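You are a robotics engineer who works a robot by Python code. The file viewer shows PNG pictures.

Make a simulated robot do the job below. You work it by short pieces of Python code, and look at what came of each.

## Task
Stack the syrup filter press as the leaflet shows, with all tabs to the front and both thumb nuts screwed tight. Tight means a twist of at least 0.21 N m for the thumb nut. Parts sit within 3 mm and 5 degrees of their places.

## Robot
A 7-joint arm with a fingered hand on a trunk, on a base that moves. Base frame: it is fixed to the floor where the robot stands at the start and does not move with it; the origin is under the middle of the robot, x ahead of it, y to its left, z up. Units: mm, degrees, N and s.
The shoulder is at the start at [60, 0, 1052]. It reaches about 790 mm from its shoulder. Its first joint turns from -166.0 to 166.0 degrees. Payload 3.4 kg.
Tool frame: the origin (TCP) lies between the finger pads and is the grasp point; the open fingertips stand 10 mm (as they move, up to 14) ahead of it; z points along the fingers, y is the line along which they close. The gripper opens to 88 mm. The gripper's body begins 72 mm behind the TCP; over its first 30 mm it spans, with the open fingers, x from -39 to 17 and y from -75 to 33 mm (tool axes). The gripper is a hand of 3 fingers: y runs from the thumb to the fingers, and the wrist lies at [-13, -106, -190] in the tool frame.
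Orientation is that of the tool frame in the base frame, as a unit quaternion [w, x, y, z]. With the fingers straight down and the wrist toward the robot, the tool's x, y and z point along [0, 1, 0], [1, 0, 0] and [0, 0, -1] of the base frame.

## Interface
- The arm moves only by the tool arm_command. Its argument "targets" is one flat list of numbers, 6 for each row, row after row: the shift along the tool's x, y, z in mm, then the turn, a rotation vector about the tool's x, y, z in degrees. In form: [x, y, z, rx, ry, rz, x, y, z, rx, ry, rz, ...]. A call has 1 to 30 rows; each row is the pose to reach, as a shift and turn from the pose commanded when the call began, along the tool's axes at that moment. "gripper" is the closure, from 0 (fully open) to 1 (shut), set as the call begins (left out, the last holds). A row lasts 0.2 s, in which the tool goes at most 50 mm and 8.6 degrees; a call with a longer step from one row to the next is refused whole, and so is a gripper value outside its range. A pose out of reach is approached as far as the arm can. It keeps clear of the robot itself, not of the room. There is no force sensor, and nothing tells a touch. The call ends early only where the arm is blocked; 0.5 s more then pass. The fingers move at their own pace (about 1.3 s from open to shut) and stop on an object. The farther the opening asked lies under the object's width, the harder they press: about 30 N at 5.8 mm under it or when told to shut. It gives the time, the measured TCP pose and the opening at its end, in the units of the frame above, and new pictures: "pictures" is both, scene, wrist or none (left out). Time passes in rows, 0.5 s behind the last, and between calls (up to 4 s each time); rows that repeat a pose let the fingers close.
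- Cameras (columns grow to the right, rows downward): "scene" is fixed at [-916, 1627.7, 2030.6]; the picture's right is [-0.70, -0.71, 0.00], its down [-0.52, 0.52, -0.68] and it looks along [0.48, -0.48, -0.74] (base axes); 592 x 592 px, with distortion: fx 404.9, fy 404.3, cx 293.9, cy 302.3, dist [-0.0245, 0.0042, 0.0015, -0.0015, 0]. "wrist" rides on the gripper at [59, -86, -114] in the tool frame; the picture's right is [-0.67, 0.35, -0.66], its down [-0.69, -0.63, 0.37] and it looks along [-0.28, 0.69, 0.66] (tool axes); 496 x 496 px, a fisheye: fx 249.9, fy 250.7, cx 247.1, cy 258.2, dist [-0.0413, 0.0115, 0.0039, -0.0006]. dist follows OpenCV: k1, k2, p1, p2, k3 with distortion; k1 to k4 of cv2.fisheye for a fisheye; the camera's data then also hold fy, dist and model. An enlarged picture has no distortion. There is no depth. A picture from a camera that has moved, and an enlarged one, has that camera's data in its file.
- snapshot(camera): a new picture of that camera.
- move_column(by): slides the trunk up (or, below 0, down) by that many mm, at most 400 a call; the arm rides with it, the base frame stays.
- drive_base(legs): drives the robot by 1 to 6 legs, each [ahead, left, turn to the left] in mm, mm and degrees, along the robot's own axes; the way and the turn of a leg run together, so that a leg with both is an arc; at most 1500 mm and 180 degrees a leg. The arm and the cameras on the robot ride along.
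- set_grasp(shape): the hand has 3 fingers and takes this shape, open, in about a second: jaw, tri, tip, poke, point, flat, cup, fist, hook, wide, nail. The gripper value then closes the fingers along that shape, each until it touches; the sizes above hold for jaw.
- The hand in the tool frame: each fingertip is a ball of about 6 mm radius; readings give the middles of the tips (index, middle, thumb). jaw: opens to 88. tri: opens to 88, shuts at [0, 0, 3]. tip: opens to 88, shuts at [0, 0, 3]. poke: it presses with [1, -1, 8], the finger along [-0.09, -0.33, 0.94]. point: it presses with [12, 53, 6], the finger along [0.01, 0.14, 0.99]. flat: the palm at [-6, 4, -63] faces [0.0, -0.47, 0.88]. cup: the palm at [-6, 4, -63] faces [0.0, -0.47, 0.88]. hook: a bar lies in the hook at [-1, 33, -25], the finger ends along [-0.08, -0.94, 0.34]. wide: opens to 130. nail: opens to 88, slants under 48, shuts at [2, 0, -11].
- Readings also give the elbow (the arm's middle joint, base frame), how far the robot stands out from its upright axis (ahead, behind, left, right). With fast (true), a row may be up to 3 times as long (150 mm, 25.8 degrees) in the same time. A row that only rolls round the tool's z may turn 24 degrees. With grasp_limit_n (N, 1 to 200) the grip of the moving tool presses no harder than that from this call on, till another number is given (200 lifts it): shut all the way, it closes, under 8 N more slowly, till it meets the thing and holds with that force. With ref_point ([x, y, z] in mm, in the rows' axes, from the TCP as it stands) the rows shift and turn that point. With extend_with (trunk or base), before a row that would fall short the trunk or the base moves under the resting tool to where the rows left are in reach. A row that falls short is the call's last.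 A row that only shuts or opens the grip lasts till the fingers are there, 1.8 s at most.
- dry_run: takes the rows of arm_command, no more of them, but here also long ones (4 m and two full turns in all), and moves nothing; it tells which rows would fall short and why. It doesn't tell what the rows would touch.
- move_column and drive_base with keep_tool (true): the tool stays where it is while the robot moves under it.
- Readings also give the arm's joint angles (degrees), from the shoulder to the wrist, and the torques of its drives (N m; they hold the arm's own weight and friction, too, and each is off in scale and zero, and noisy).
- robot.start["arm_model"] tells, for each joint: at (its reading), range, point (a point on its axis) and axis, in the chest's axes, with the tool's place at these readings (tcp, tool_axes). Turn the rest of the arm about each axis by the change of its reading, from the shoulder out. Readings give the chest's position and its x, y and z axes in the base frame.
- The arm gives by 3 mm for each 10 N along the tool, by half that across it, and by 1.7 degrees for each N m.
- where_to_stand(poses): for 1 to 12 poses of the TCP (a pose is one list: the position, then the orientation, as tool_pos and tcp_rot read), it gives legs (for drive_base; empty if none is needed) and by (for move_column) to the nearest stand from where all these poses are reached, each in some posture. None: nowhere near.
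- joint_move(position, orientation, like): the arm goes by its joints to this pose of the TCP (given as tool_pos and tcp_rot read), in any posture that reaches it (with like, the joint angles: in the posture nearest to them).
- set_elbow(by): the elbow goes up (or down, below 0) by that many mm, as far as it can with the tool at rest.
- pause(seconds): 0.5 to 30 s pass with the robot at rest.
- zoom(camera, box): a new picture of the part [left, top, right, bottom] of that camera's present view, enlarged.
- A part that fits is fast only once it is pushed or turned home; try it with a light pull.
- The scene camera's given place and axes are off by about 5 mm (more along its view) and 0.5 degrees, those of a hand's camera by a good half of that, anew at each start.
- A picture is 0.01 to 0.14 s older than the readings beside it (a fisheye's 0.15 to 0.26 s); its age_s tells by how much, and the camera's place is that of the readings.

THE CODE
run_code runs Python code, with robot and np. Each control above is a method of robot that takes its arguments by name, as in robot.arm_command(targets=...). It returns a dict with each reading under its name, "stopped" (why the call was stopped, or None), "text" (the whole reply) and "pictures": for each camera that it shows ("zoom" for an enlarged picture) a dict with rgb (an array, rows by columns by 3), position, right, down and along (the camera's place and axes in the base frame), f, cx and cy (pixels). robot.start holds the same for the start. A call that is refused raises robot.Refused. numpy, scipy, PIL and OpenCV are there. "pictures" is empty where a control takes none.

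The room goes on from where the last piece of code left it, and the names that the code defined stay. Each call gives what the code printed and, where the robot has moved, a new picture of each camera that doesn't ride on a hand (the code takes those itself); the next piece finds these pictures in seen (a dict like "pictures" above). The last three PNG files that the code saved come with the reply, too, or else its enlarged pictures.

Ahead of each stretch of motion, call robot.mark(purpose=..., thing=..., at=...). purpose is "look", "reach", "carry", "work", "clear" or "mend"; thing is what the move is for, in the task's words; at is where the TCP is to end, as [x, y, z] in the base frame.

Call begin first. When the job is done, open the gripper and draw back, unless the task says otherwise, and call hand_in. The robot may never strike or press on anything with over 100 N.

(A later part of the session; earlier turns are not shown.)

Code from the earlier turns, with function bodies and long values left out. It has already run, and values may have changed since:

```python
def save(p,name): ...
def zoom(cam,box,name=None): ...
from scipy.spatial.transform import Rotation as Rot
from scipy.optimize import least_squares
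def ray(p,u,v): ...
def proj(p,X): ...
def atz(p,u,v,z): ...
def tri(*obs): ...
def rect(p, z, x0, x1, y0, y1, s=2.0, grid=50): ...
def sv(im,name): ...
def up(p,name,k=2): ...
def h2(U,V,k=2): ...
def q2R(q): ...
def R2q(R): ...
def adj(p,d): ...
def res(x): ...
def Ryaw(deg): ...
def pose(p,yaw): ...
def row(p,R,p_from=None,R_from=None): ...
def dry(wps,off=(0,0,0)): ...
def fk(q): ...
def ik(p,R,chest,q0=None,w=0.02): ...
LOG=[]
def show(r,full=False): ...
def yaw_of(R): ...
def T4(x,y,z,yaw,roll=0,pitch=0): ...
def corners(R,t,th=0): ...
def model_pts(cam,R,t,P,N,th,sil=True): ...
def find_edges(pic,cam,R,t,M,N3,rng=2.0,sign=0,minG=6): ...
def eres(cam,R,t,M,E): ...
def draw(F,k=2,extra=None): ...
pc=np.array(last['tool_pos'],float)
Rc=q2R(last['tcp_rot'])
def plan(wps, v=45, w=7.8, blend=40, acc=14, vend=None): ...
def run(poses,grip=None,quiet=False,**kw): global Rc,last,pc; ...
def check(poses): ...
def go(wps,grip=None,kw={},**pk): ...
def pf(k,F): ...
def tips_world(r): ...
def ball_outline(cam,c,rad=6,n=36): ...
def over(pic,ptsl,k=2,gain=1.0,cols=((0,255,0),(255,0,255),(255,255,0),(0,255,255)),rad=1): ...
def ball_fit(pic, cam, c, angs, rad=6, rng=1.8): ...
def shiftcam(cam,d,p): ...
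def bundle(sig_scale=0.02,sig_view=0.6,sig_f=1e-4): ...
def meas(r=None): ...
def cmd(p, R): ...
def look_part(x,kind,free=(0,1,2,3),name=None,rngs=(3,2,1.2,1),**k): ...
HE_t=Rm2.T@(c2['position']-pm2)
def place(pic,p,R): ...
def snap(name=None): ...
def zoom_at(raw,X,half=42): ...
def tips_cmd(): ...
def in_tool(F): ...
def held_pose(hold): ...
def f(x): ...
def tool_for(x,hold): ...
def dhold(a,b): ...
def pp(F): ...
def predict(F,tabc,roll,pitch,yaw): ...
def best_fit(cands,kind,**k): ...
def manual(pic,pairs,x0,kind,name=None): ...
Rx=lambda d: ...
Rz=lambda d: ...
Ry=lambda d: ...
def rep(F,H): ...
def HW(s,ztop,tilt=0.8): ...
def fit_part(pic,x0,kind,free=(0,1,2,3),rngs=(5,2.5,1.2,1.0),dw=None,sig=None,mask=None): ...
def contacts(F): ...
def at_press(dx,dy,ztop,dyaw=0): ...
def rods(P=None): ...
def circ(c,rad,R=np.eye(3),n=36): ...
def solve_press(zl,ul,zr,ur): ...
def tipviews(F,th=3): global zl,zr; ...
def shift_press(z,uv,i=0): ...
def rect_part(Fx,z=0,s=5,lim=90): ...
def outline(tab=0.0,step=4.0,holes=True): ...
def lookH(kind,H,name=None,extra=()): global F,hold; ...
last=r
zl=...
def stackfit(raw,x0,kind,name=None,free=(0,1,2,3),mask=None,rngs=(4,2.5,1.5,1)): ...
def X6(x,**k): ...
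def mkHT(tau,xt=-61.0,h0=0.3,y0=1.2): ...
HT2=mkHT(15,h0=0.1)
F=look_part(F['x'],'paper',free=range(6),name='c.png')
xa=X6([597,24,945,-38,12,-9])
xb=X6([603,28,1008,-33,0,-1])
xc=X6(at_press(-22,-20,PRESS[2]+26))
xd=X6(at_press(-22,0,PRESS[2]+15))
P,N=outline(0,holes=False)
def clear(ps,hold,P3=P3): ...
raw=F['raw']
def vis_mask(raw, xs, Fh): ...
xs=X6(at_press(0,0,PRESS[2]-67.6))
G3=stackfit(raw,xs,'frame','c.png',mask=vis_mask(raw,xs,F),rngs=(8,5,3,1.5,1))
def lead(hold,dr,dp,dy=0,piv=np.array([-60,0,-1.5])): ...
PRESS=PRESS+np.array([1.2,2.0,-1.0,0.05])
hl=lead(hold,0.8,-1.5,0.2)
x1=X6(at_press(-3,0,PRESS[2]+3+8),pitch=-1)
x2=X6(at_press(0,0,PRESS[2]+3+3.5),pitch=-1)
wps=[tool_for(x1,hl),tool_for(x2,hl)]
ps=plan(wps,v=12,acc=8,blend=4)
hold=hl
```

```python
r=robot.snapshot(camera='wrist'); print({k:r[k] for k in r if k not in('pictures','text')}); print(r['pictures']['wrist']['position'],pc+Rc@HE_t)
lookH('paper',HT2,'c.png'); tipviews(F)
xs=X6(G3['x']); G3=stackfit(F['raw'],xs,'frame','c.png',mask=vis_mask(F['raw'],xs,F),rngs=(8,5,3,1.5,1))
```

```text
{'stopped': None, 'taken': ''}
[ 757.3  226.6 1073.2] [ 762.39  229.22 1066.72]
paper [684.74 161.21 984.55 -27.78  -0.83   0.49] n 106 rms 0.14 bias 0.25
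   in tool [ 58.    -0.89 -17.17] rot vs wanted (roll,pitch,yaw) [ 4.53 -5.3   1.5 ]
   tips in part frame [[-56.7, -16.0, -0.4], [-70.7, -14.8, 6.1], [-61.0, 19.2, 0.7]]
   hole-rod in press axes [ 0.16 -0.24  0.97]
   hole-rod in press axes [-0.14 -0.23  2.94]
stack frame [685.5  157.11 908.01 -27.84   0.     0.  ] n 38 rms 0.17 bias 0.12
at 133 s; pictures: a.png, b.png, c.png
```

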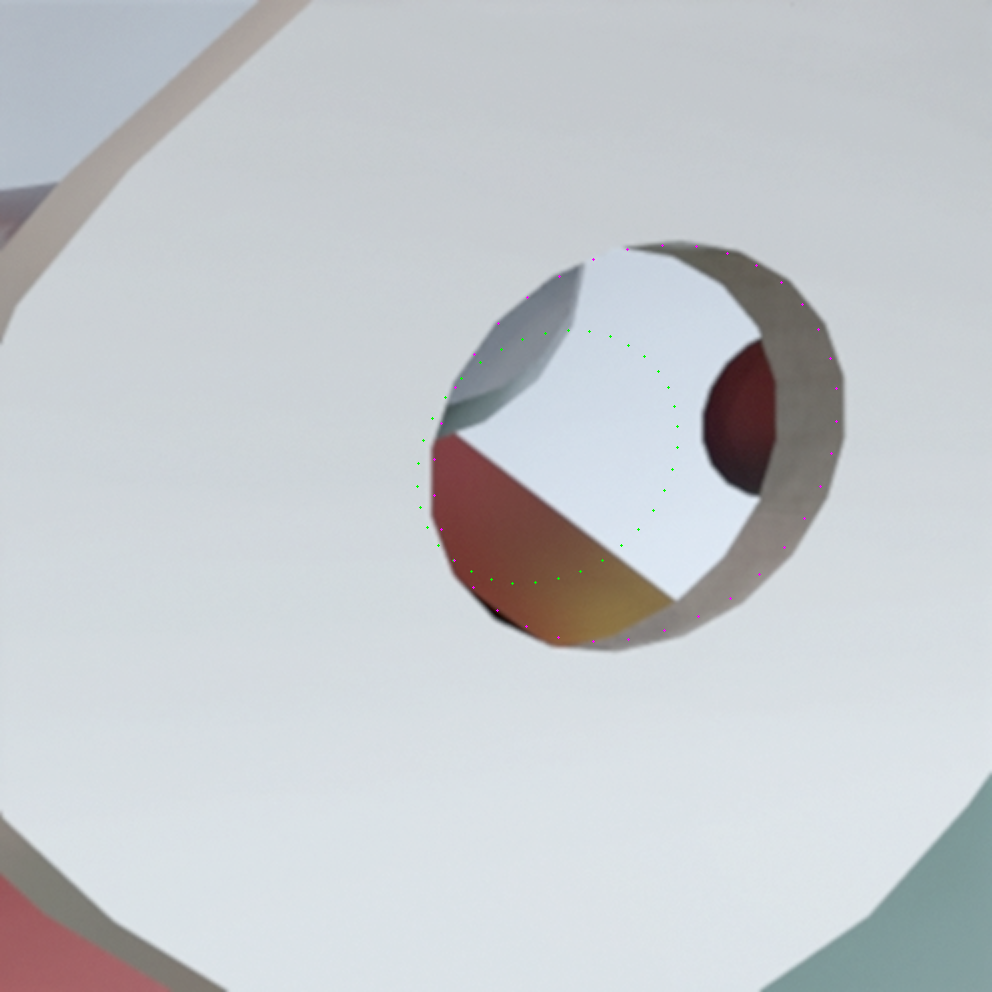

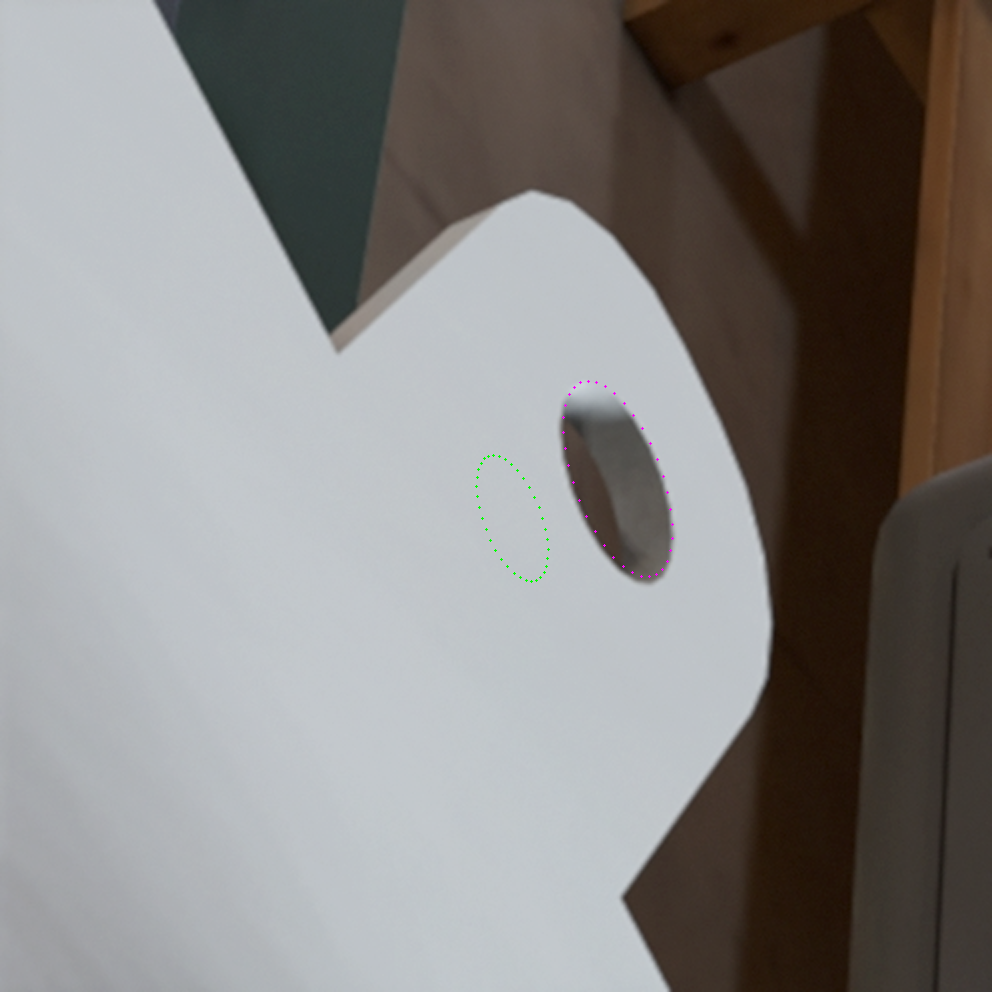

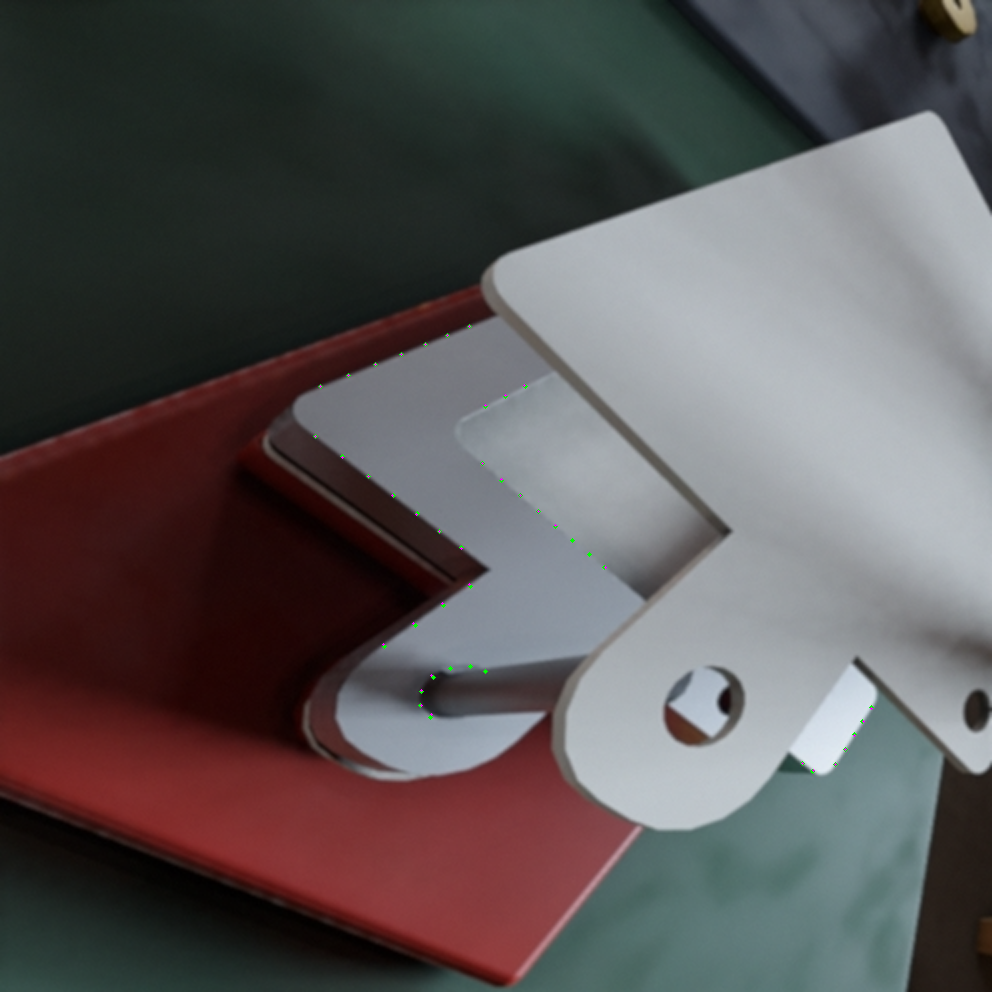

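```python
print(last['text'])
print(robot.dry_run(targets=[0,0,0,0,0,0])['text'])
print(robot.dry_run(targets=[0,0,0,0,-3,0,0,0,0,0,3,0,0,0,0,0,6,0])['text'])
print(pc+Rc@np.array([59,-86,-114]), LOG[-2]['joint angles'])
```

```text
clock: 133.4
tool_pos: [629.7, 190.7, 995.3]
tcp_rot: [0.004, 0.951, -0.251, -0.184]
grip_width: 19.8
shape: jaw
fingertips: [[5.8, 15.9, 4.3], [-9.6, 15.6, 3.0], [-0.3, -18.9, 1.8]]
joint angles: [-40.6, 48.9, -6.6, 62.6, 1.5, 115.3, 146.6]
joint torques: [-0.37, -10.84, -0.17, -4.7, -0.13, 0.51, -0.05]
elbow: [489.3, 100.1, 1248.8]
out of reach, approached as far as the arm can: row 3 (row 3: joint 6 at its end (1 is at the shoulder); short by 6.0 mm and 1.0 degrees)
joints allow a turn about the tool's z of: [0.0, -300.0]
trunk travel left (down, up): [-576.0, 14.0]
robot x, y, heading: [258.8, -38.7, -0.0]
stands out: [537.0, 267.0, 371.0, 257.0]
chest position: [258.4, -38.9, 1102.7]
chest axes: [[1.0, -0.0014, 0.0002], [0.0014, 1.0, -0.0011], [-0.0002, 0.0011, 1.0]]
every row is in reach
fingertips at the last pose, as now bent (base frame): [[623.0, 174.0, 991.0], [612.0, 182.0, 997.0], [636.0, 207.0, 991.0]]
every row is in reach
fingertips at the last pose, as now bent (base frame): [[624.0, 174.0, 991.0], [612.0, 182.0, 996.0], [636.0, 207.0, 991.0]]
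[ 761.06  227.28 1064.74] [-40.2, 40.5, 0.0, 73.5, -2.6, 108.1, 153.5]
at 133 s; pictures: scene
```

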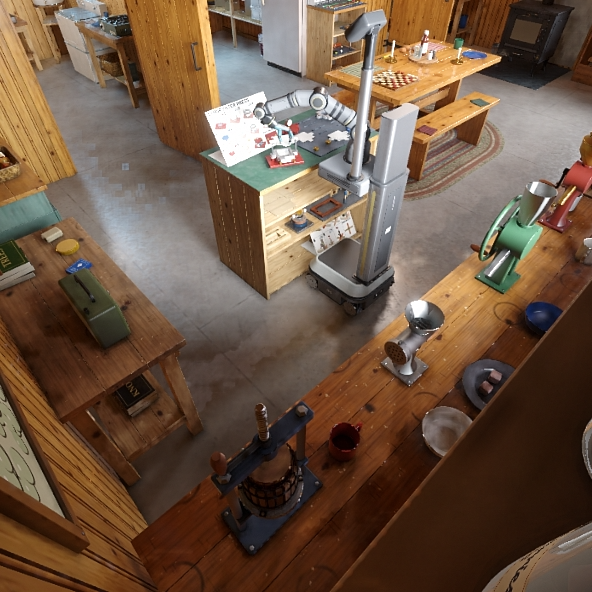

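```python
import re,json
def resync(n=16):
    global pc,Rc
    rng=np.random.default_rng(1); obs=[]
    for i in range(n):
        d=rng.uniform(-1,1,3)*(200 if i%2 else 20); rv=rng.uniform(-1,1,3)*(5 if i%2 else 70)
        t=robot.dry_run(targets=[float(v) for v in np.r_[d,rv]])['text']
        m=re.search(r'\(base frame\): (\[\[.*?\]\])',t)
        if m: obs.append((d,Rot.from_rotvec(np.radians(rv)).as_matrix(),np.array(json.loads(m.group(1)))))
    def f(v):
        R=Rot.from_rotvec(np.radians(v[3:6])).as_matrix()@Rc; T=v[6:].reshape(3,3)
        return np.concatenate([(pc+v[:3]+(R@(d+T@Q.T).T).T-o).ravel() for d,Q,o in obs])
    s=least_squares(f,np.r_[np.zeros(6),np.array(last['fingertips']).ravel()])
    print('resync',len(obs),s.x[:6],'rms',np.sqrt(np.mean(s.fun**2)),'tips',s.x[6:].round(1).tolist())
    pc=pc+s.x[:3]; Rc=Rot.from_rotvec(np.radians(s.x[3:6])).as_matrix()@Rc
_pc0,_Rc0=pc.copy(),Rc.copy()
resync()
_run0=run
def run(poses,grip=None,quiet=False,**kw):
    r=_run0(poses,grip,quiet,**kw)
    if 'out of reach' in r['text'] or r['stopped']:
        print('SHORT:',[l for l in r['text'].split('\n') if 'reach' in l or 'block' in l]); resync()
    return r
lookH('paper',HT2); tipviews(F)
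xs=X6(at_press(0,0,PRESS[2]-67.6)); G3=stackfit(F['raw'],xs,'frame',mask=vis_mask(F['raw'],xs,F),rngs=(8,5,3,1.5,1))
```

```text
resync 16 [-4.2   0.67  5.85  0.41 -0.85  0.09] rms 0.267697009632496 tips [5.9, 15.9, 4.0, -9.0, 14.9, 2.9, -0.0, -19.2, 2.0]
paper [680.66 161.97 991.   -27.67  -0.1   -0.03] n 105 rms 0.13 bias 0.25
   in tool [ 58.02  -0.87 -17.19] rot vs wanted (roll,pitch,yaw) [ 4.5  -5.26  1.52]
   tips in part frame [[-56.7, -15.9, -0.5], [-70.7, -14.8, 6.0], [-61.0, 19.2, 0.6]]
   hole-rod in press axes [-3.9  -1.42  8.29]
   hole-rod in press axes [-3.95 -1.42  8.52]
stack frame [682.45 158.09 914.15 -27.8    0.     0.  ] n 44 rms 0.10 bias 0.12
at 133 s; pictures: scene, a.png, b.png
```

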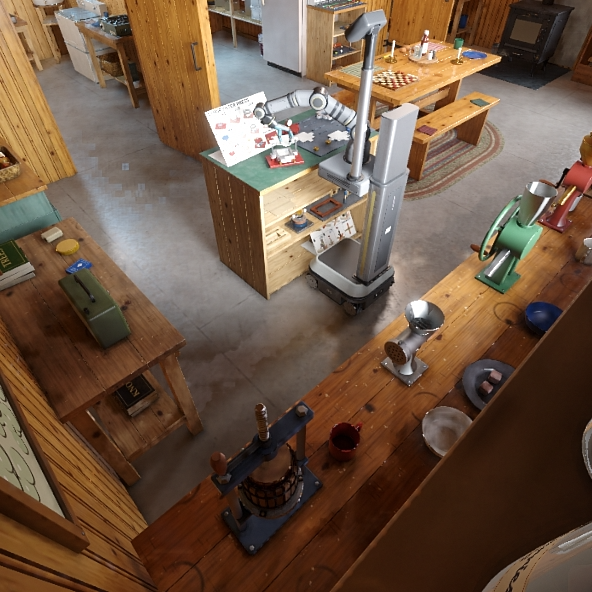

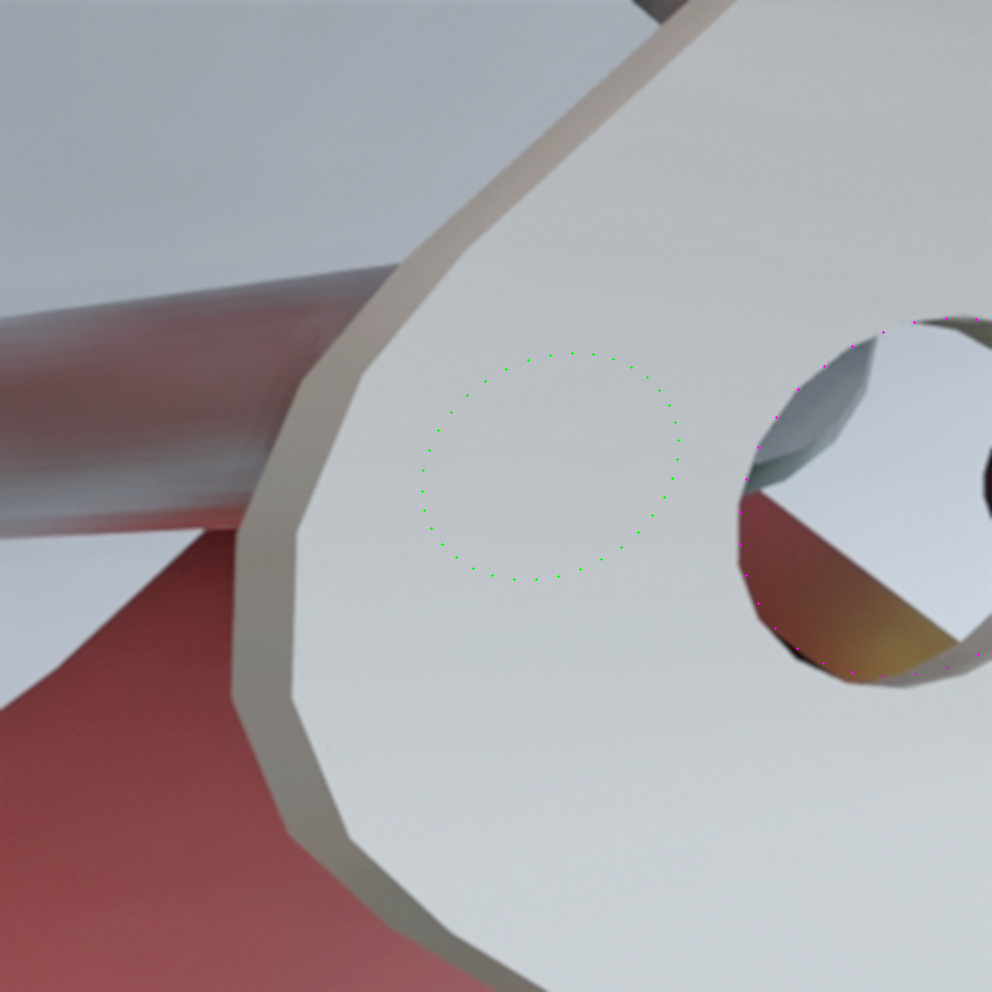

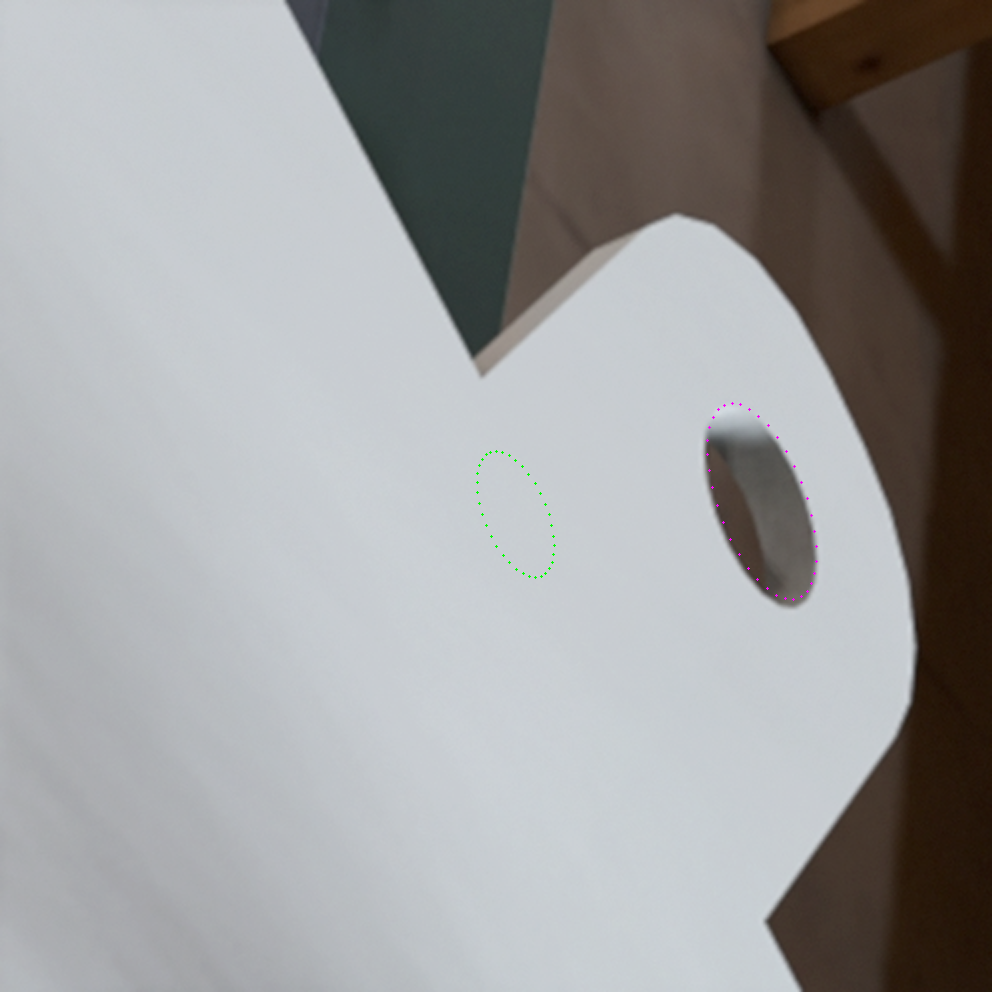

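```python
PRESS=np.r_[G3['x'][:3]+[-1.1,0.3,67.66],-27.7]; tipviews(F); sv(over(zl,[proj(zl,circ(rods()[0],3)),proj(zl,circ(rods()[0]-[0,0,1],4))]),'c.png')
def at_holes(dx,dy,zbot,pitch,th,dyaw=0,roll=0):
    # pose whose hole mouths (underside) lie over the rods at height zbot
    x=X6(at_press(dx,dy,zbot,dyaw),pitch=pitch,roll=roll); R,t=T4(*x); x[:3]=t+R[:,2]*th; return x
x2=at_holes(0,0,PRESS[2]+2.5,-5,3); p,R=tool_for(x2,hold)
q,e=ik(p,R,np.array([258.4,-38.9,1102.7]),np.array(last['joint angles'])); print(q,e)
ps=plan([(p,R)],v=10,w=3,acc=8); print(len(ps)); assert check(ps)
robot.mark(purpose='carry',thing='paper',at=[float(v) for v in p])
run(ps+[ps[-1]]*2)
lookH('paper',HT2)
xs=X6(G3['x']); G3=stackfit(F['raw'],xs,'frame',mask=vis_mask(F['raw'],xs,F),rngs=(8,5,3,1.5,1)); PRESS=np.r_[G3['x'][:3]+[-1.1,0.3,67.66],-27.7]; tipviews(F)
```

```text
hole-rod in press axes [-2.3   2.84  6.08]
   hole-rod in press axes [-2.24  2.84  6.31]
[-51.8   48.64 -23.    67.44   7.47 110.77 143.67] 0.04729393188745071
3
t 134.5 pos [627.6, 186.3, 985.9] yaw -118.98 z-axis [-0.2764, 0.0467, -0.9599] grip 19.2 stop None
   tips [[5.8, 15.9, 4.3], [-10.1, 14.0, 2.9], [-0.3, -18.9, 1.8]] q [-42.7, 46.9, -7.6, 67.3, -0.3, 110.7, 149.6] tq [-0.48, -10.29, -0.17, -4.9, -0.2, 0.59, -0.02]
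   meas-cmd [-0.2  -0.81 -0.14] [-0.07  0.16  0.15] rows 5
paper [680.88 158.92 987.95 -27.33   0.34  -5.58] n 106 rms 0.15 bias 0.25
   in tool [ 57.45  -1.04 -17.73] rot vs wanted (roll,pitch,yaw) [ 4.87 -5.86  1.88]
   tips in part frame [[-56.5, -15.8, -0.5], [-70.8, -12.9, 6.3], [-60.5, 19.4, 0.4]]
stack frame [683.56 158.64 914.34 -27.92   0.     0.  ] n 39 rms 0.08 bias 0.12
   hole-rod in press axes [-1.57 -0.74  3.36]
   hole-rod in press axes [-0.61 -0.73  2.56]
at 135 s; pictures: scene, c.png, a.png, b.png
```

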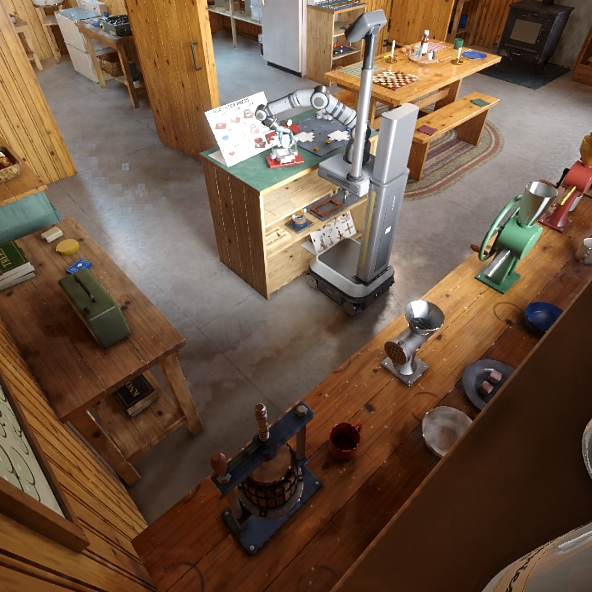

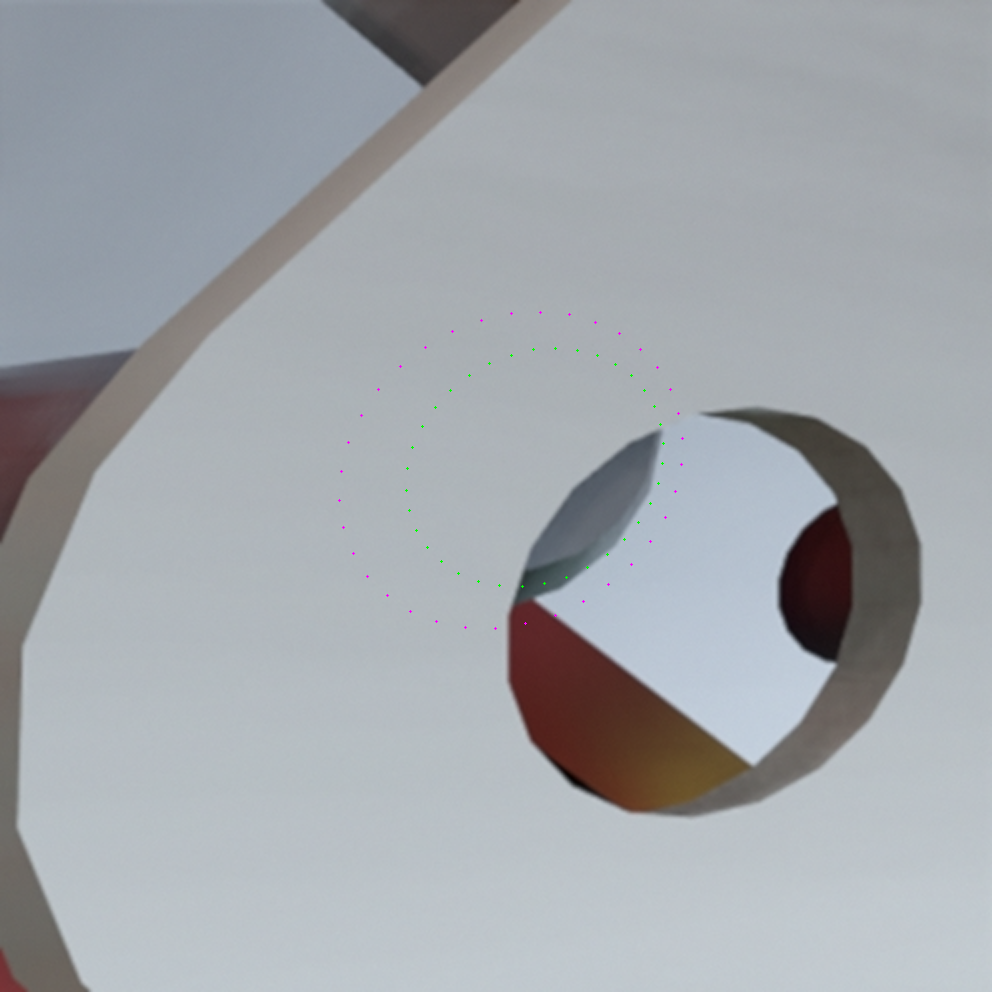

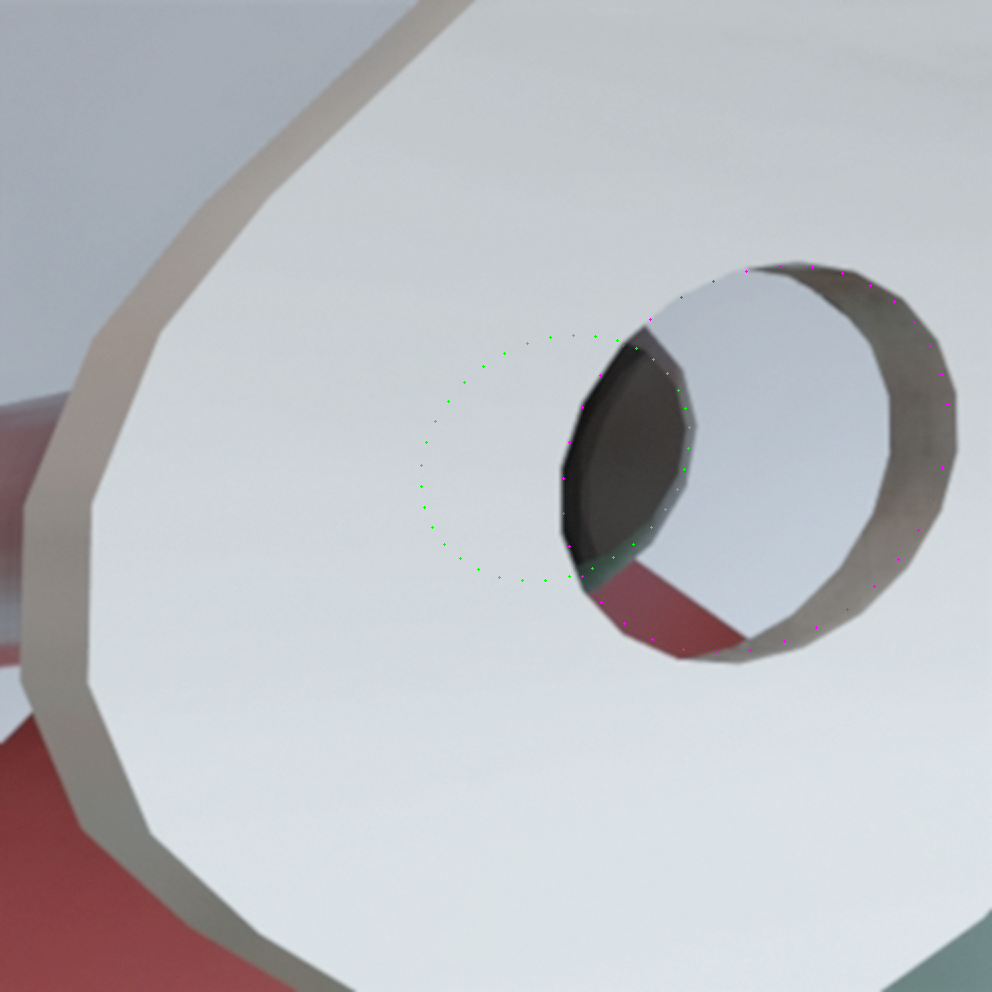

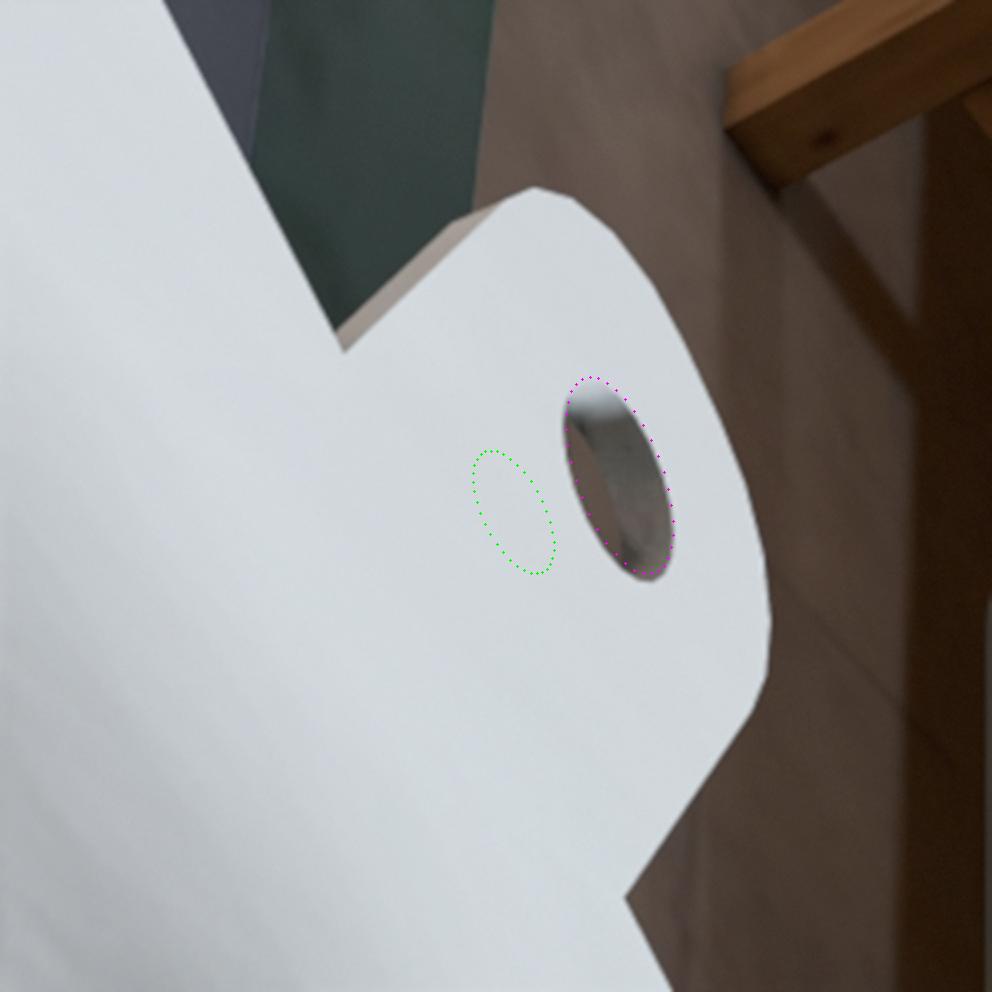

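```python
PRESS[3]=-27.8
hl=lead(hold,0.15,-0.3,0.1)
x1=at_holes(0.2,0.1,PRESS[2]+1.8,-5,3); x2=at_holes(0.2,0.1,PRESS[2]-6,-5,3)
p1,R1=tool_for(x1,hl); p2,R2=tool_for(x2,hl)
robot.mark(purpose='carry',thing='paper',at=[float(v) for v in p2])
ps=[(p1,R1)]+[(p1+(p2-p1)*s,R2) for s in (0.25,0.6,1,1)]
run(ps)
lookH('paper',HT2,'c.png')
xs=X6(G3['x']); G3=stackfit(F['raw'],xs,'frame',mask=vis_mask(F['raw'],xs,F),rngs=(8,5,3,1.5,1)); PRESS=np.r_[G3['x'][:3]+[-1.1,0.3,67.66],-27.8]; tipviews(F)
```

```text
t 135.7 pos [631.1, 188.8, 979.4] yaw -119.41 z-axis [-0.2879, 0.0491, -0.9564] grip 19.4 stop None
   tips [[5.8, 15.9, 4.3], [-10.1, 14.0, 2.9], [-0.3, -18.9, 1.8]] q [-42.3, 48.8, -7.6, 65.6, 0.3, 111.1, 149.7] tq [-0.38, -10.13, -0.1, -5.36, -0.07, 0.49, -0.01]
   meas-cmd [1.47 1.09 1.71] [-0.05 -0.13  0.28] rows 5
paper [682.3  158.73 980.8  -27.97  -0.37  -6.64] n 105 rms 0.12 bias 0.25
   in tool [ 56.87  -0.57 -19.74] rot vs wanted (roll,pitch,yaw) [ 4.67 -7.79  1.72]
   tips in part frame [[-56.7, -15.6, -0.7], [-70.7, -12.8, 6.5], [-60.7, 19.5, 0.4]]
stack frame [683.35 157.66 912.7  -28.     0.     0.  ] n 40 rms 0.07 bias 0.12
   hole-rod in press axes [ 0.29  0.69 -2.97]
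   hole-rod in press axes [-0.21  0.69 -2.1 ]
at 136 s; pictures: scene, c.png, a.png, b.png
```

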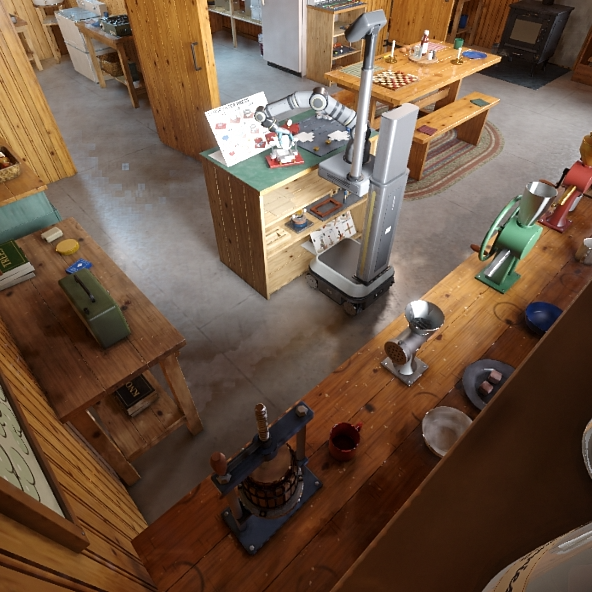

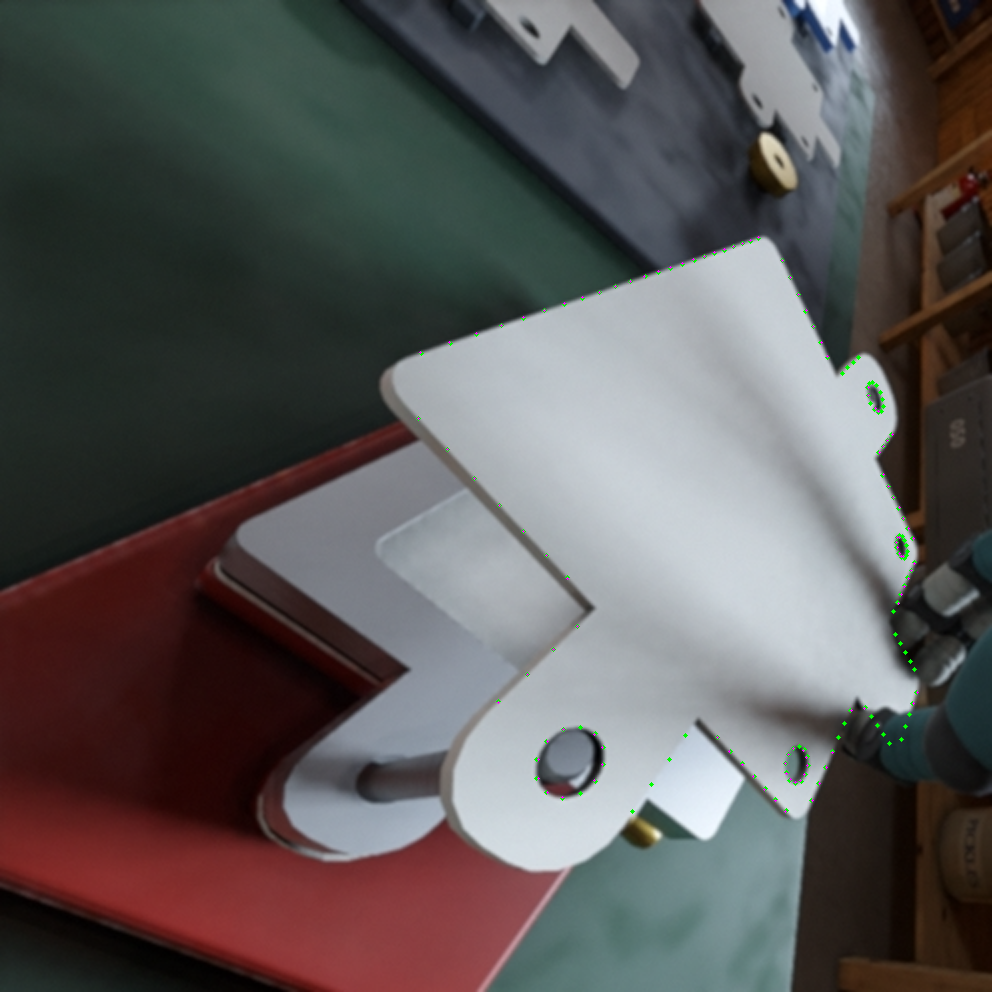

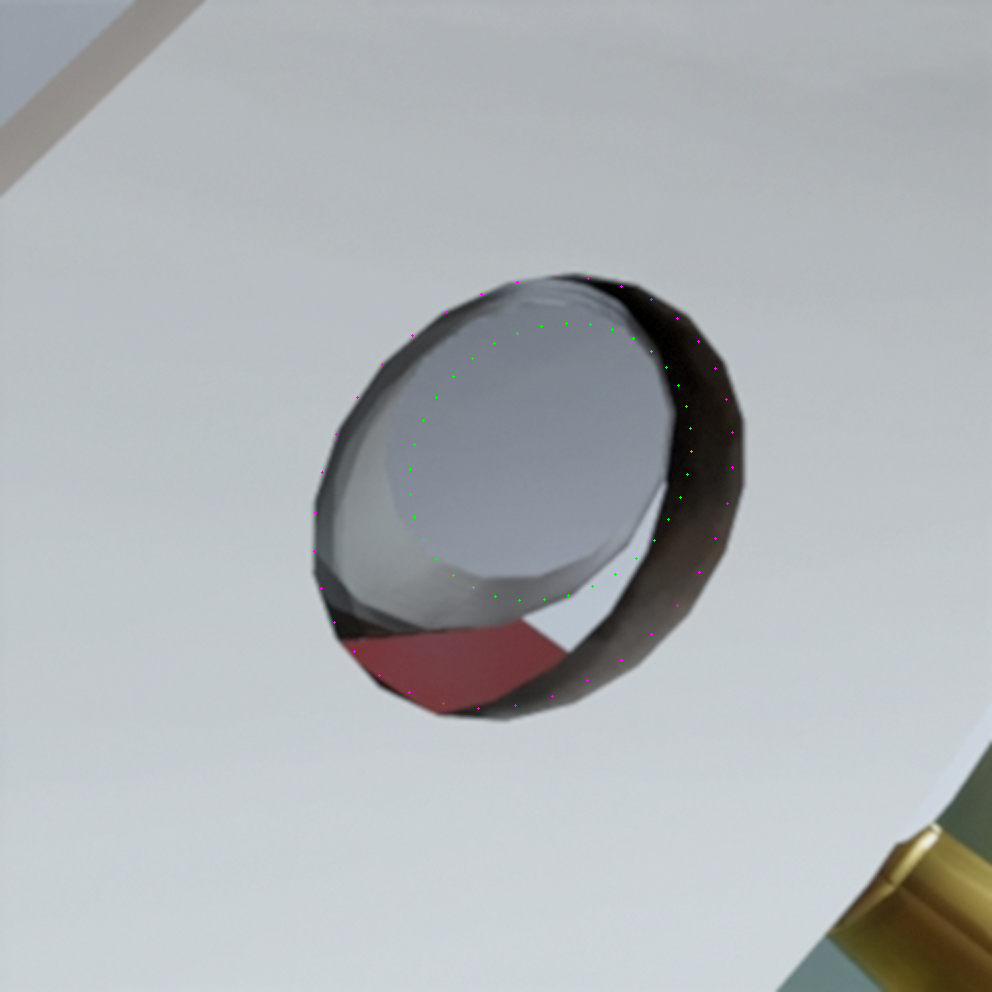

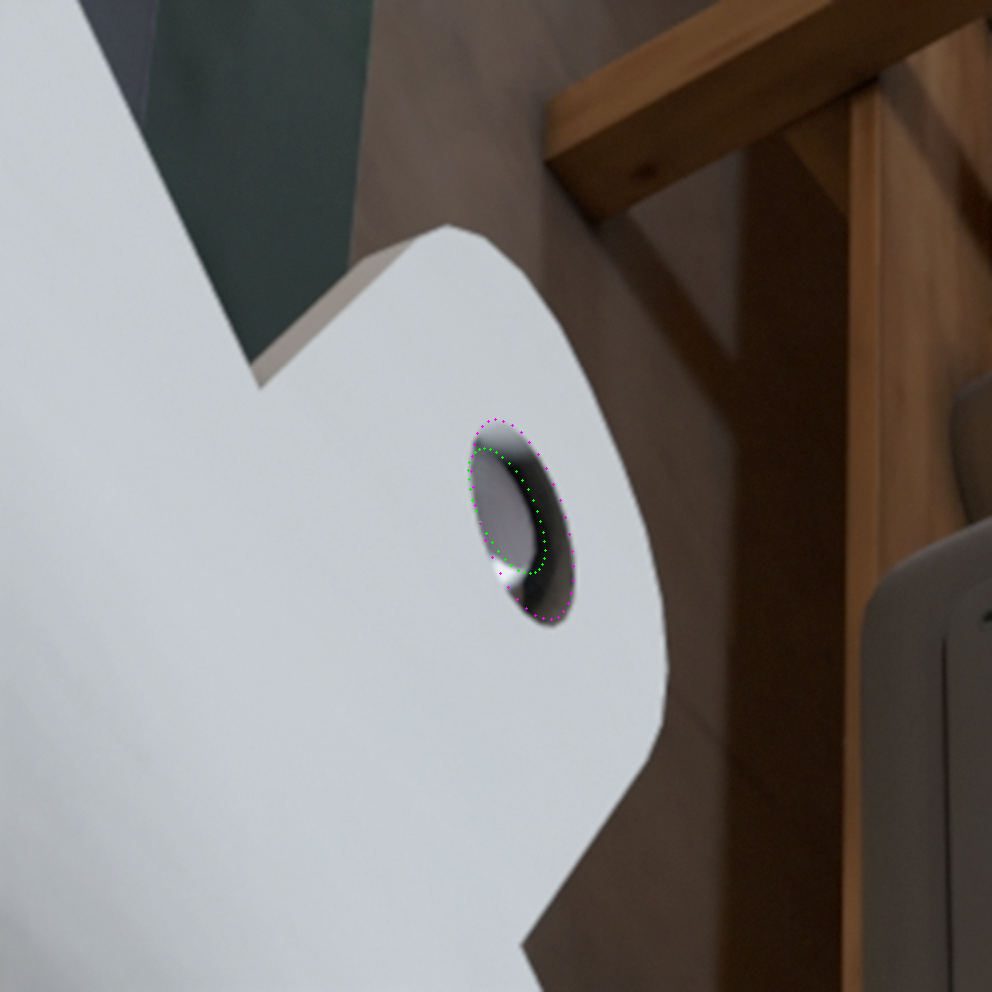

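```python
x1=at_holes(0.1,-0.4,PRESS[2]-4,-6,3); x2=at_holes(0.1,-0.4,PRESS[2]-28,-6,3)
p1,R1=tool_for(x1,hold); p2,R2=tool_for(x2,hold)
robot.mark(purpose='carry',thing='paper',at=[float(v) for v in p2])
ps=[(p1+(p2-p1)*s,R2) for s in (0,0.15,0.45,0.8,1,1)]; assert check(ps)
run(ps)
lookH('paper',HT2,'c.png',extra=[(0,0,3,0,0,-3),(0,0,6,0,0,-6)])
xs=X6(G3['x']); G3=stackfit(F['raw'],xs,'frame',mask=vis_mask(F['raw'],xs,F),rngs=(8,5,3,1.5,1)); PRESS=np.r_[G3['x'][:3]+[-1.1,0.3,67.66],-27.8]; tipviews(F)
```

```text
t 137.1 pos [629.0, 186.5, 952.7] yaw -119.42 z-axis [-0.2975, 0.0579, -0.9529] grip 20.0 stop None
   tips [[4.6, 16.6, 4.1], [-9.0, 13.9, 3.1], [0.4, -19.7, 1.9]] q [-41.8, 51.0, -7.4, 66.9, 0.8, 107.7, 149.0] tq [-0.12, -10.06, -0.17, -4.55, -0.19, 0.51, -0.01]
   meas-cmd [-0.07 -0.02 -0.2 ] [-0.17  0.06 -0.02] rows 6
paper [682.47 158.21 956.32 -27.6    0.05  -7.19] n 74 rms 0.18 bias 0.25
   in tool [ 56.83  -1.21 -20.81] rot vs wanted (roll,pitch,yaw) [ 4.75 -8.99  1.88]
   tips in part frame [[-58.2, -16.8, 0.3], [-70.1, -13.2, 6.4], [-60.4, 19.8, 0.3]]
stack frame [683.11 158.51 913.69 -27.85   0.     0.  ] n 31 rms 0.08 bias 0.12
   hole-rod in press axes [  0.81  -0.31 -27.95]
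   hole-rod in press axes [  1.31  -0.31 -28.06]
at 137 s; pictures: scene, c.png, a.png, b.png
```

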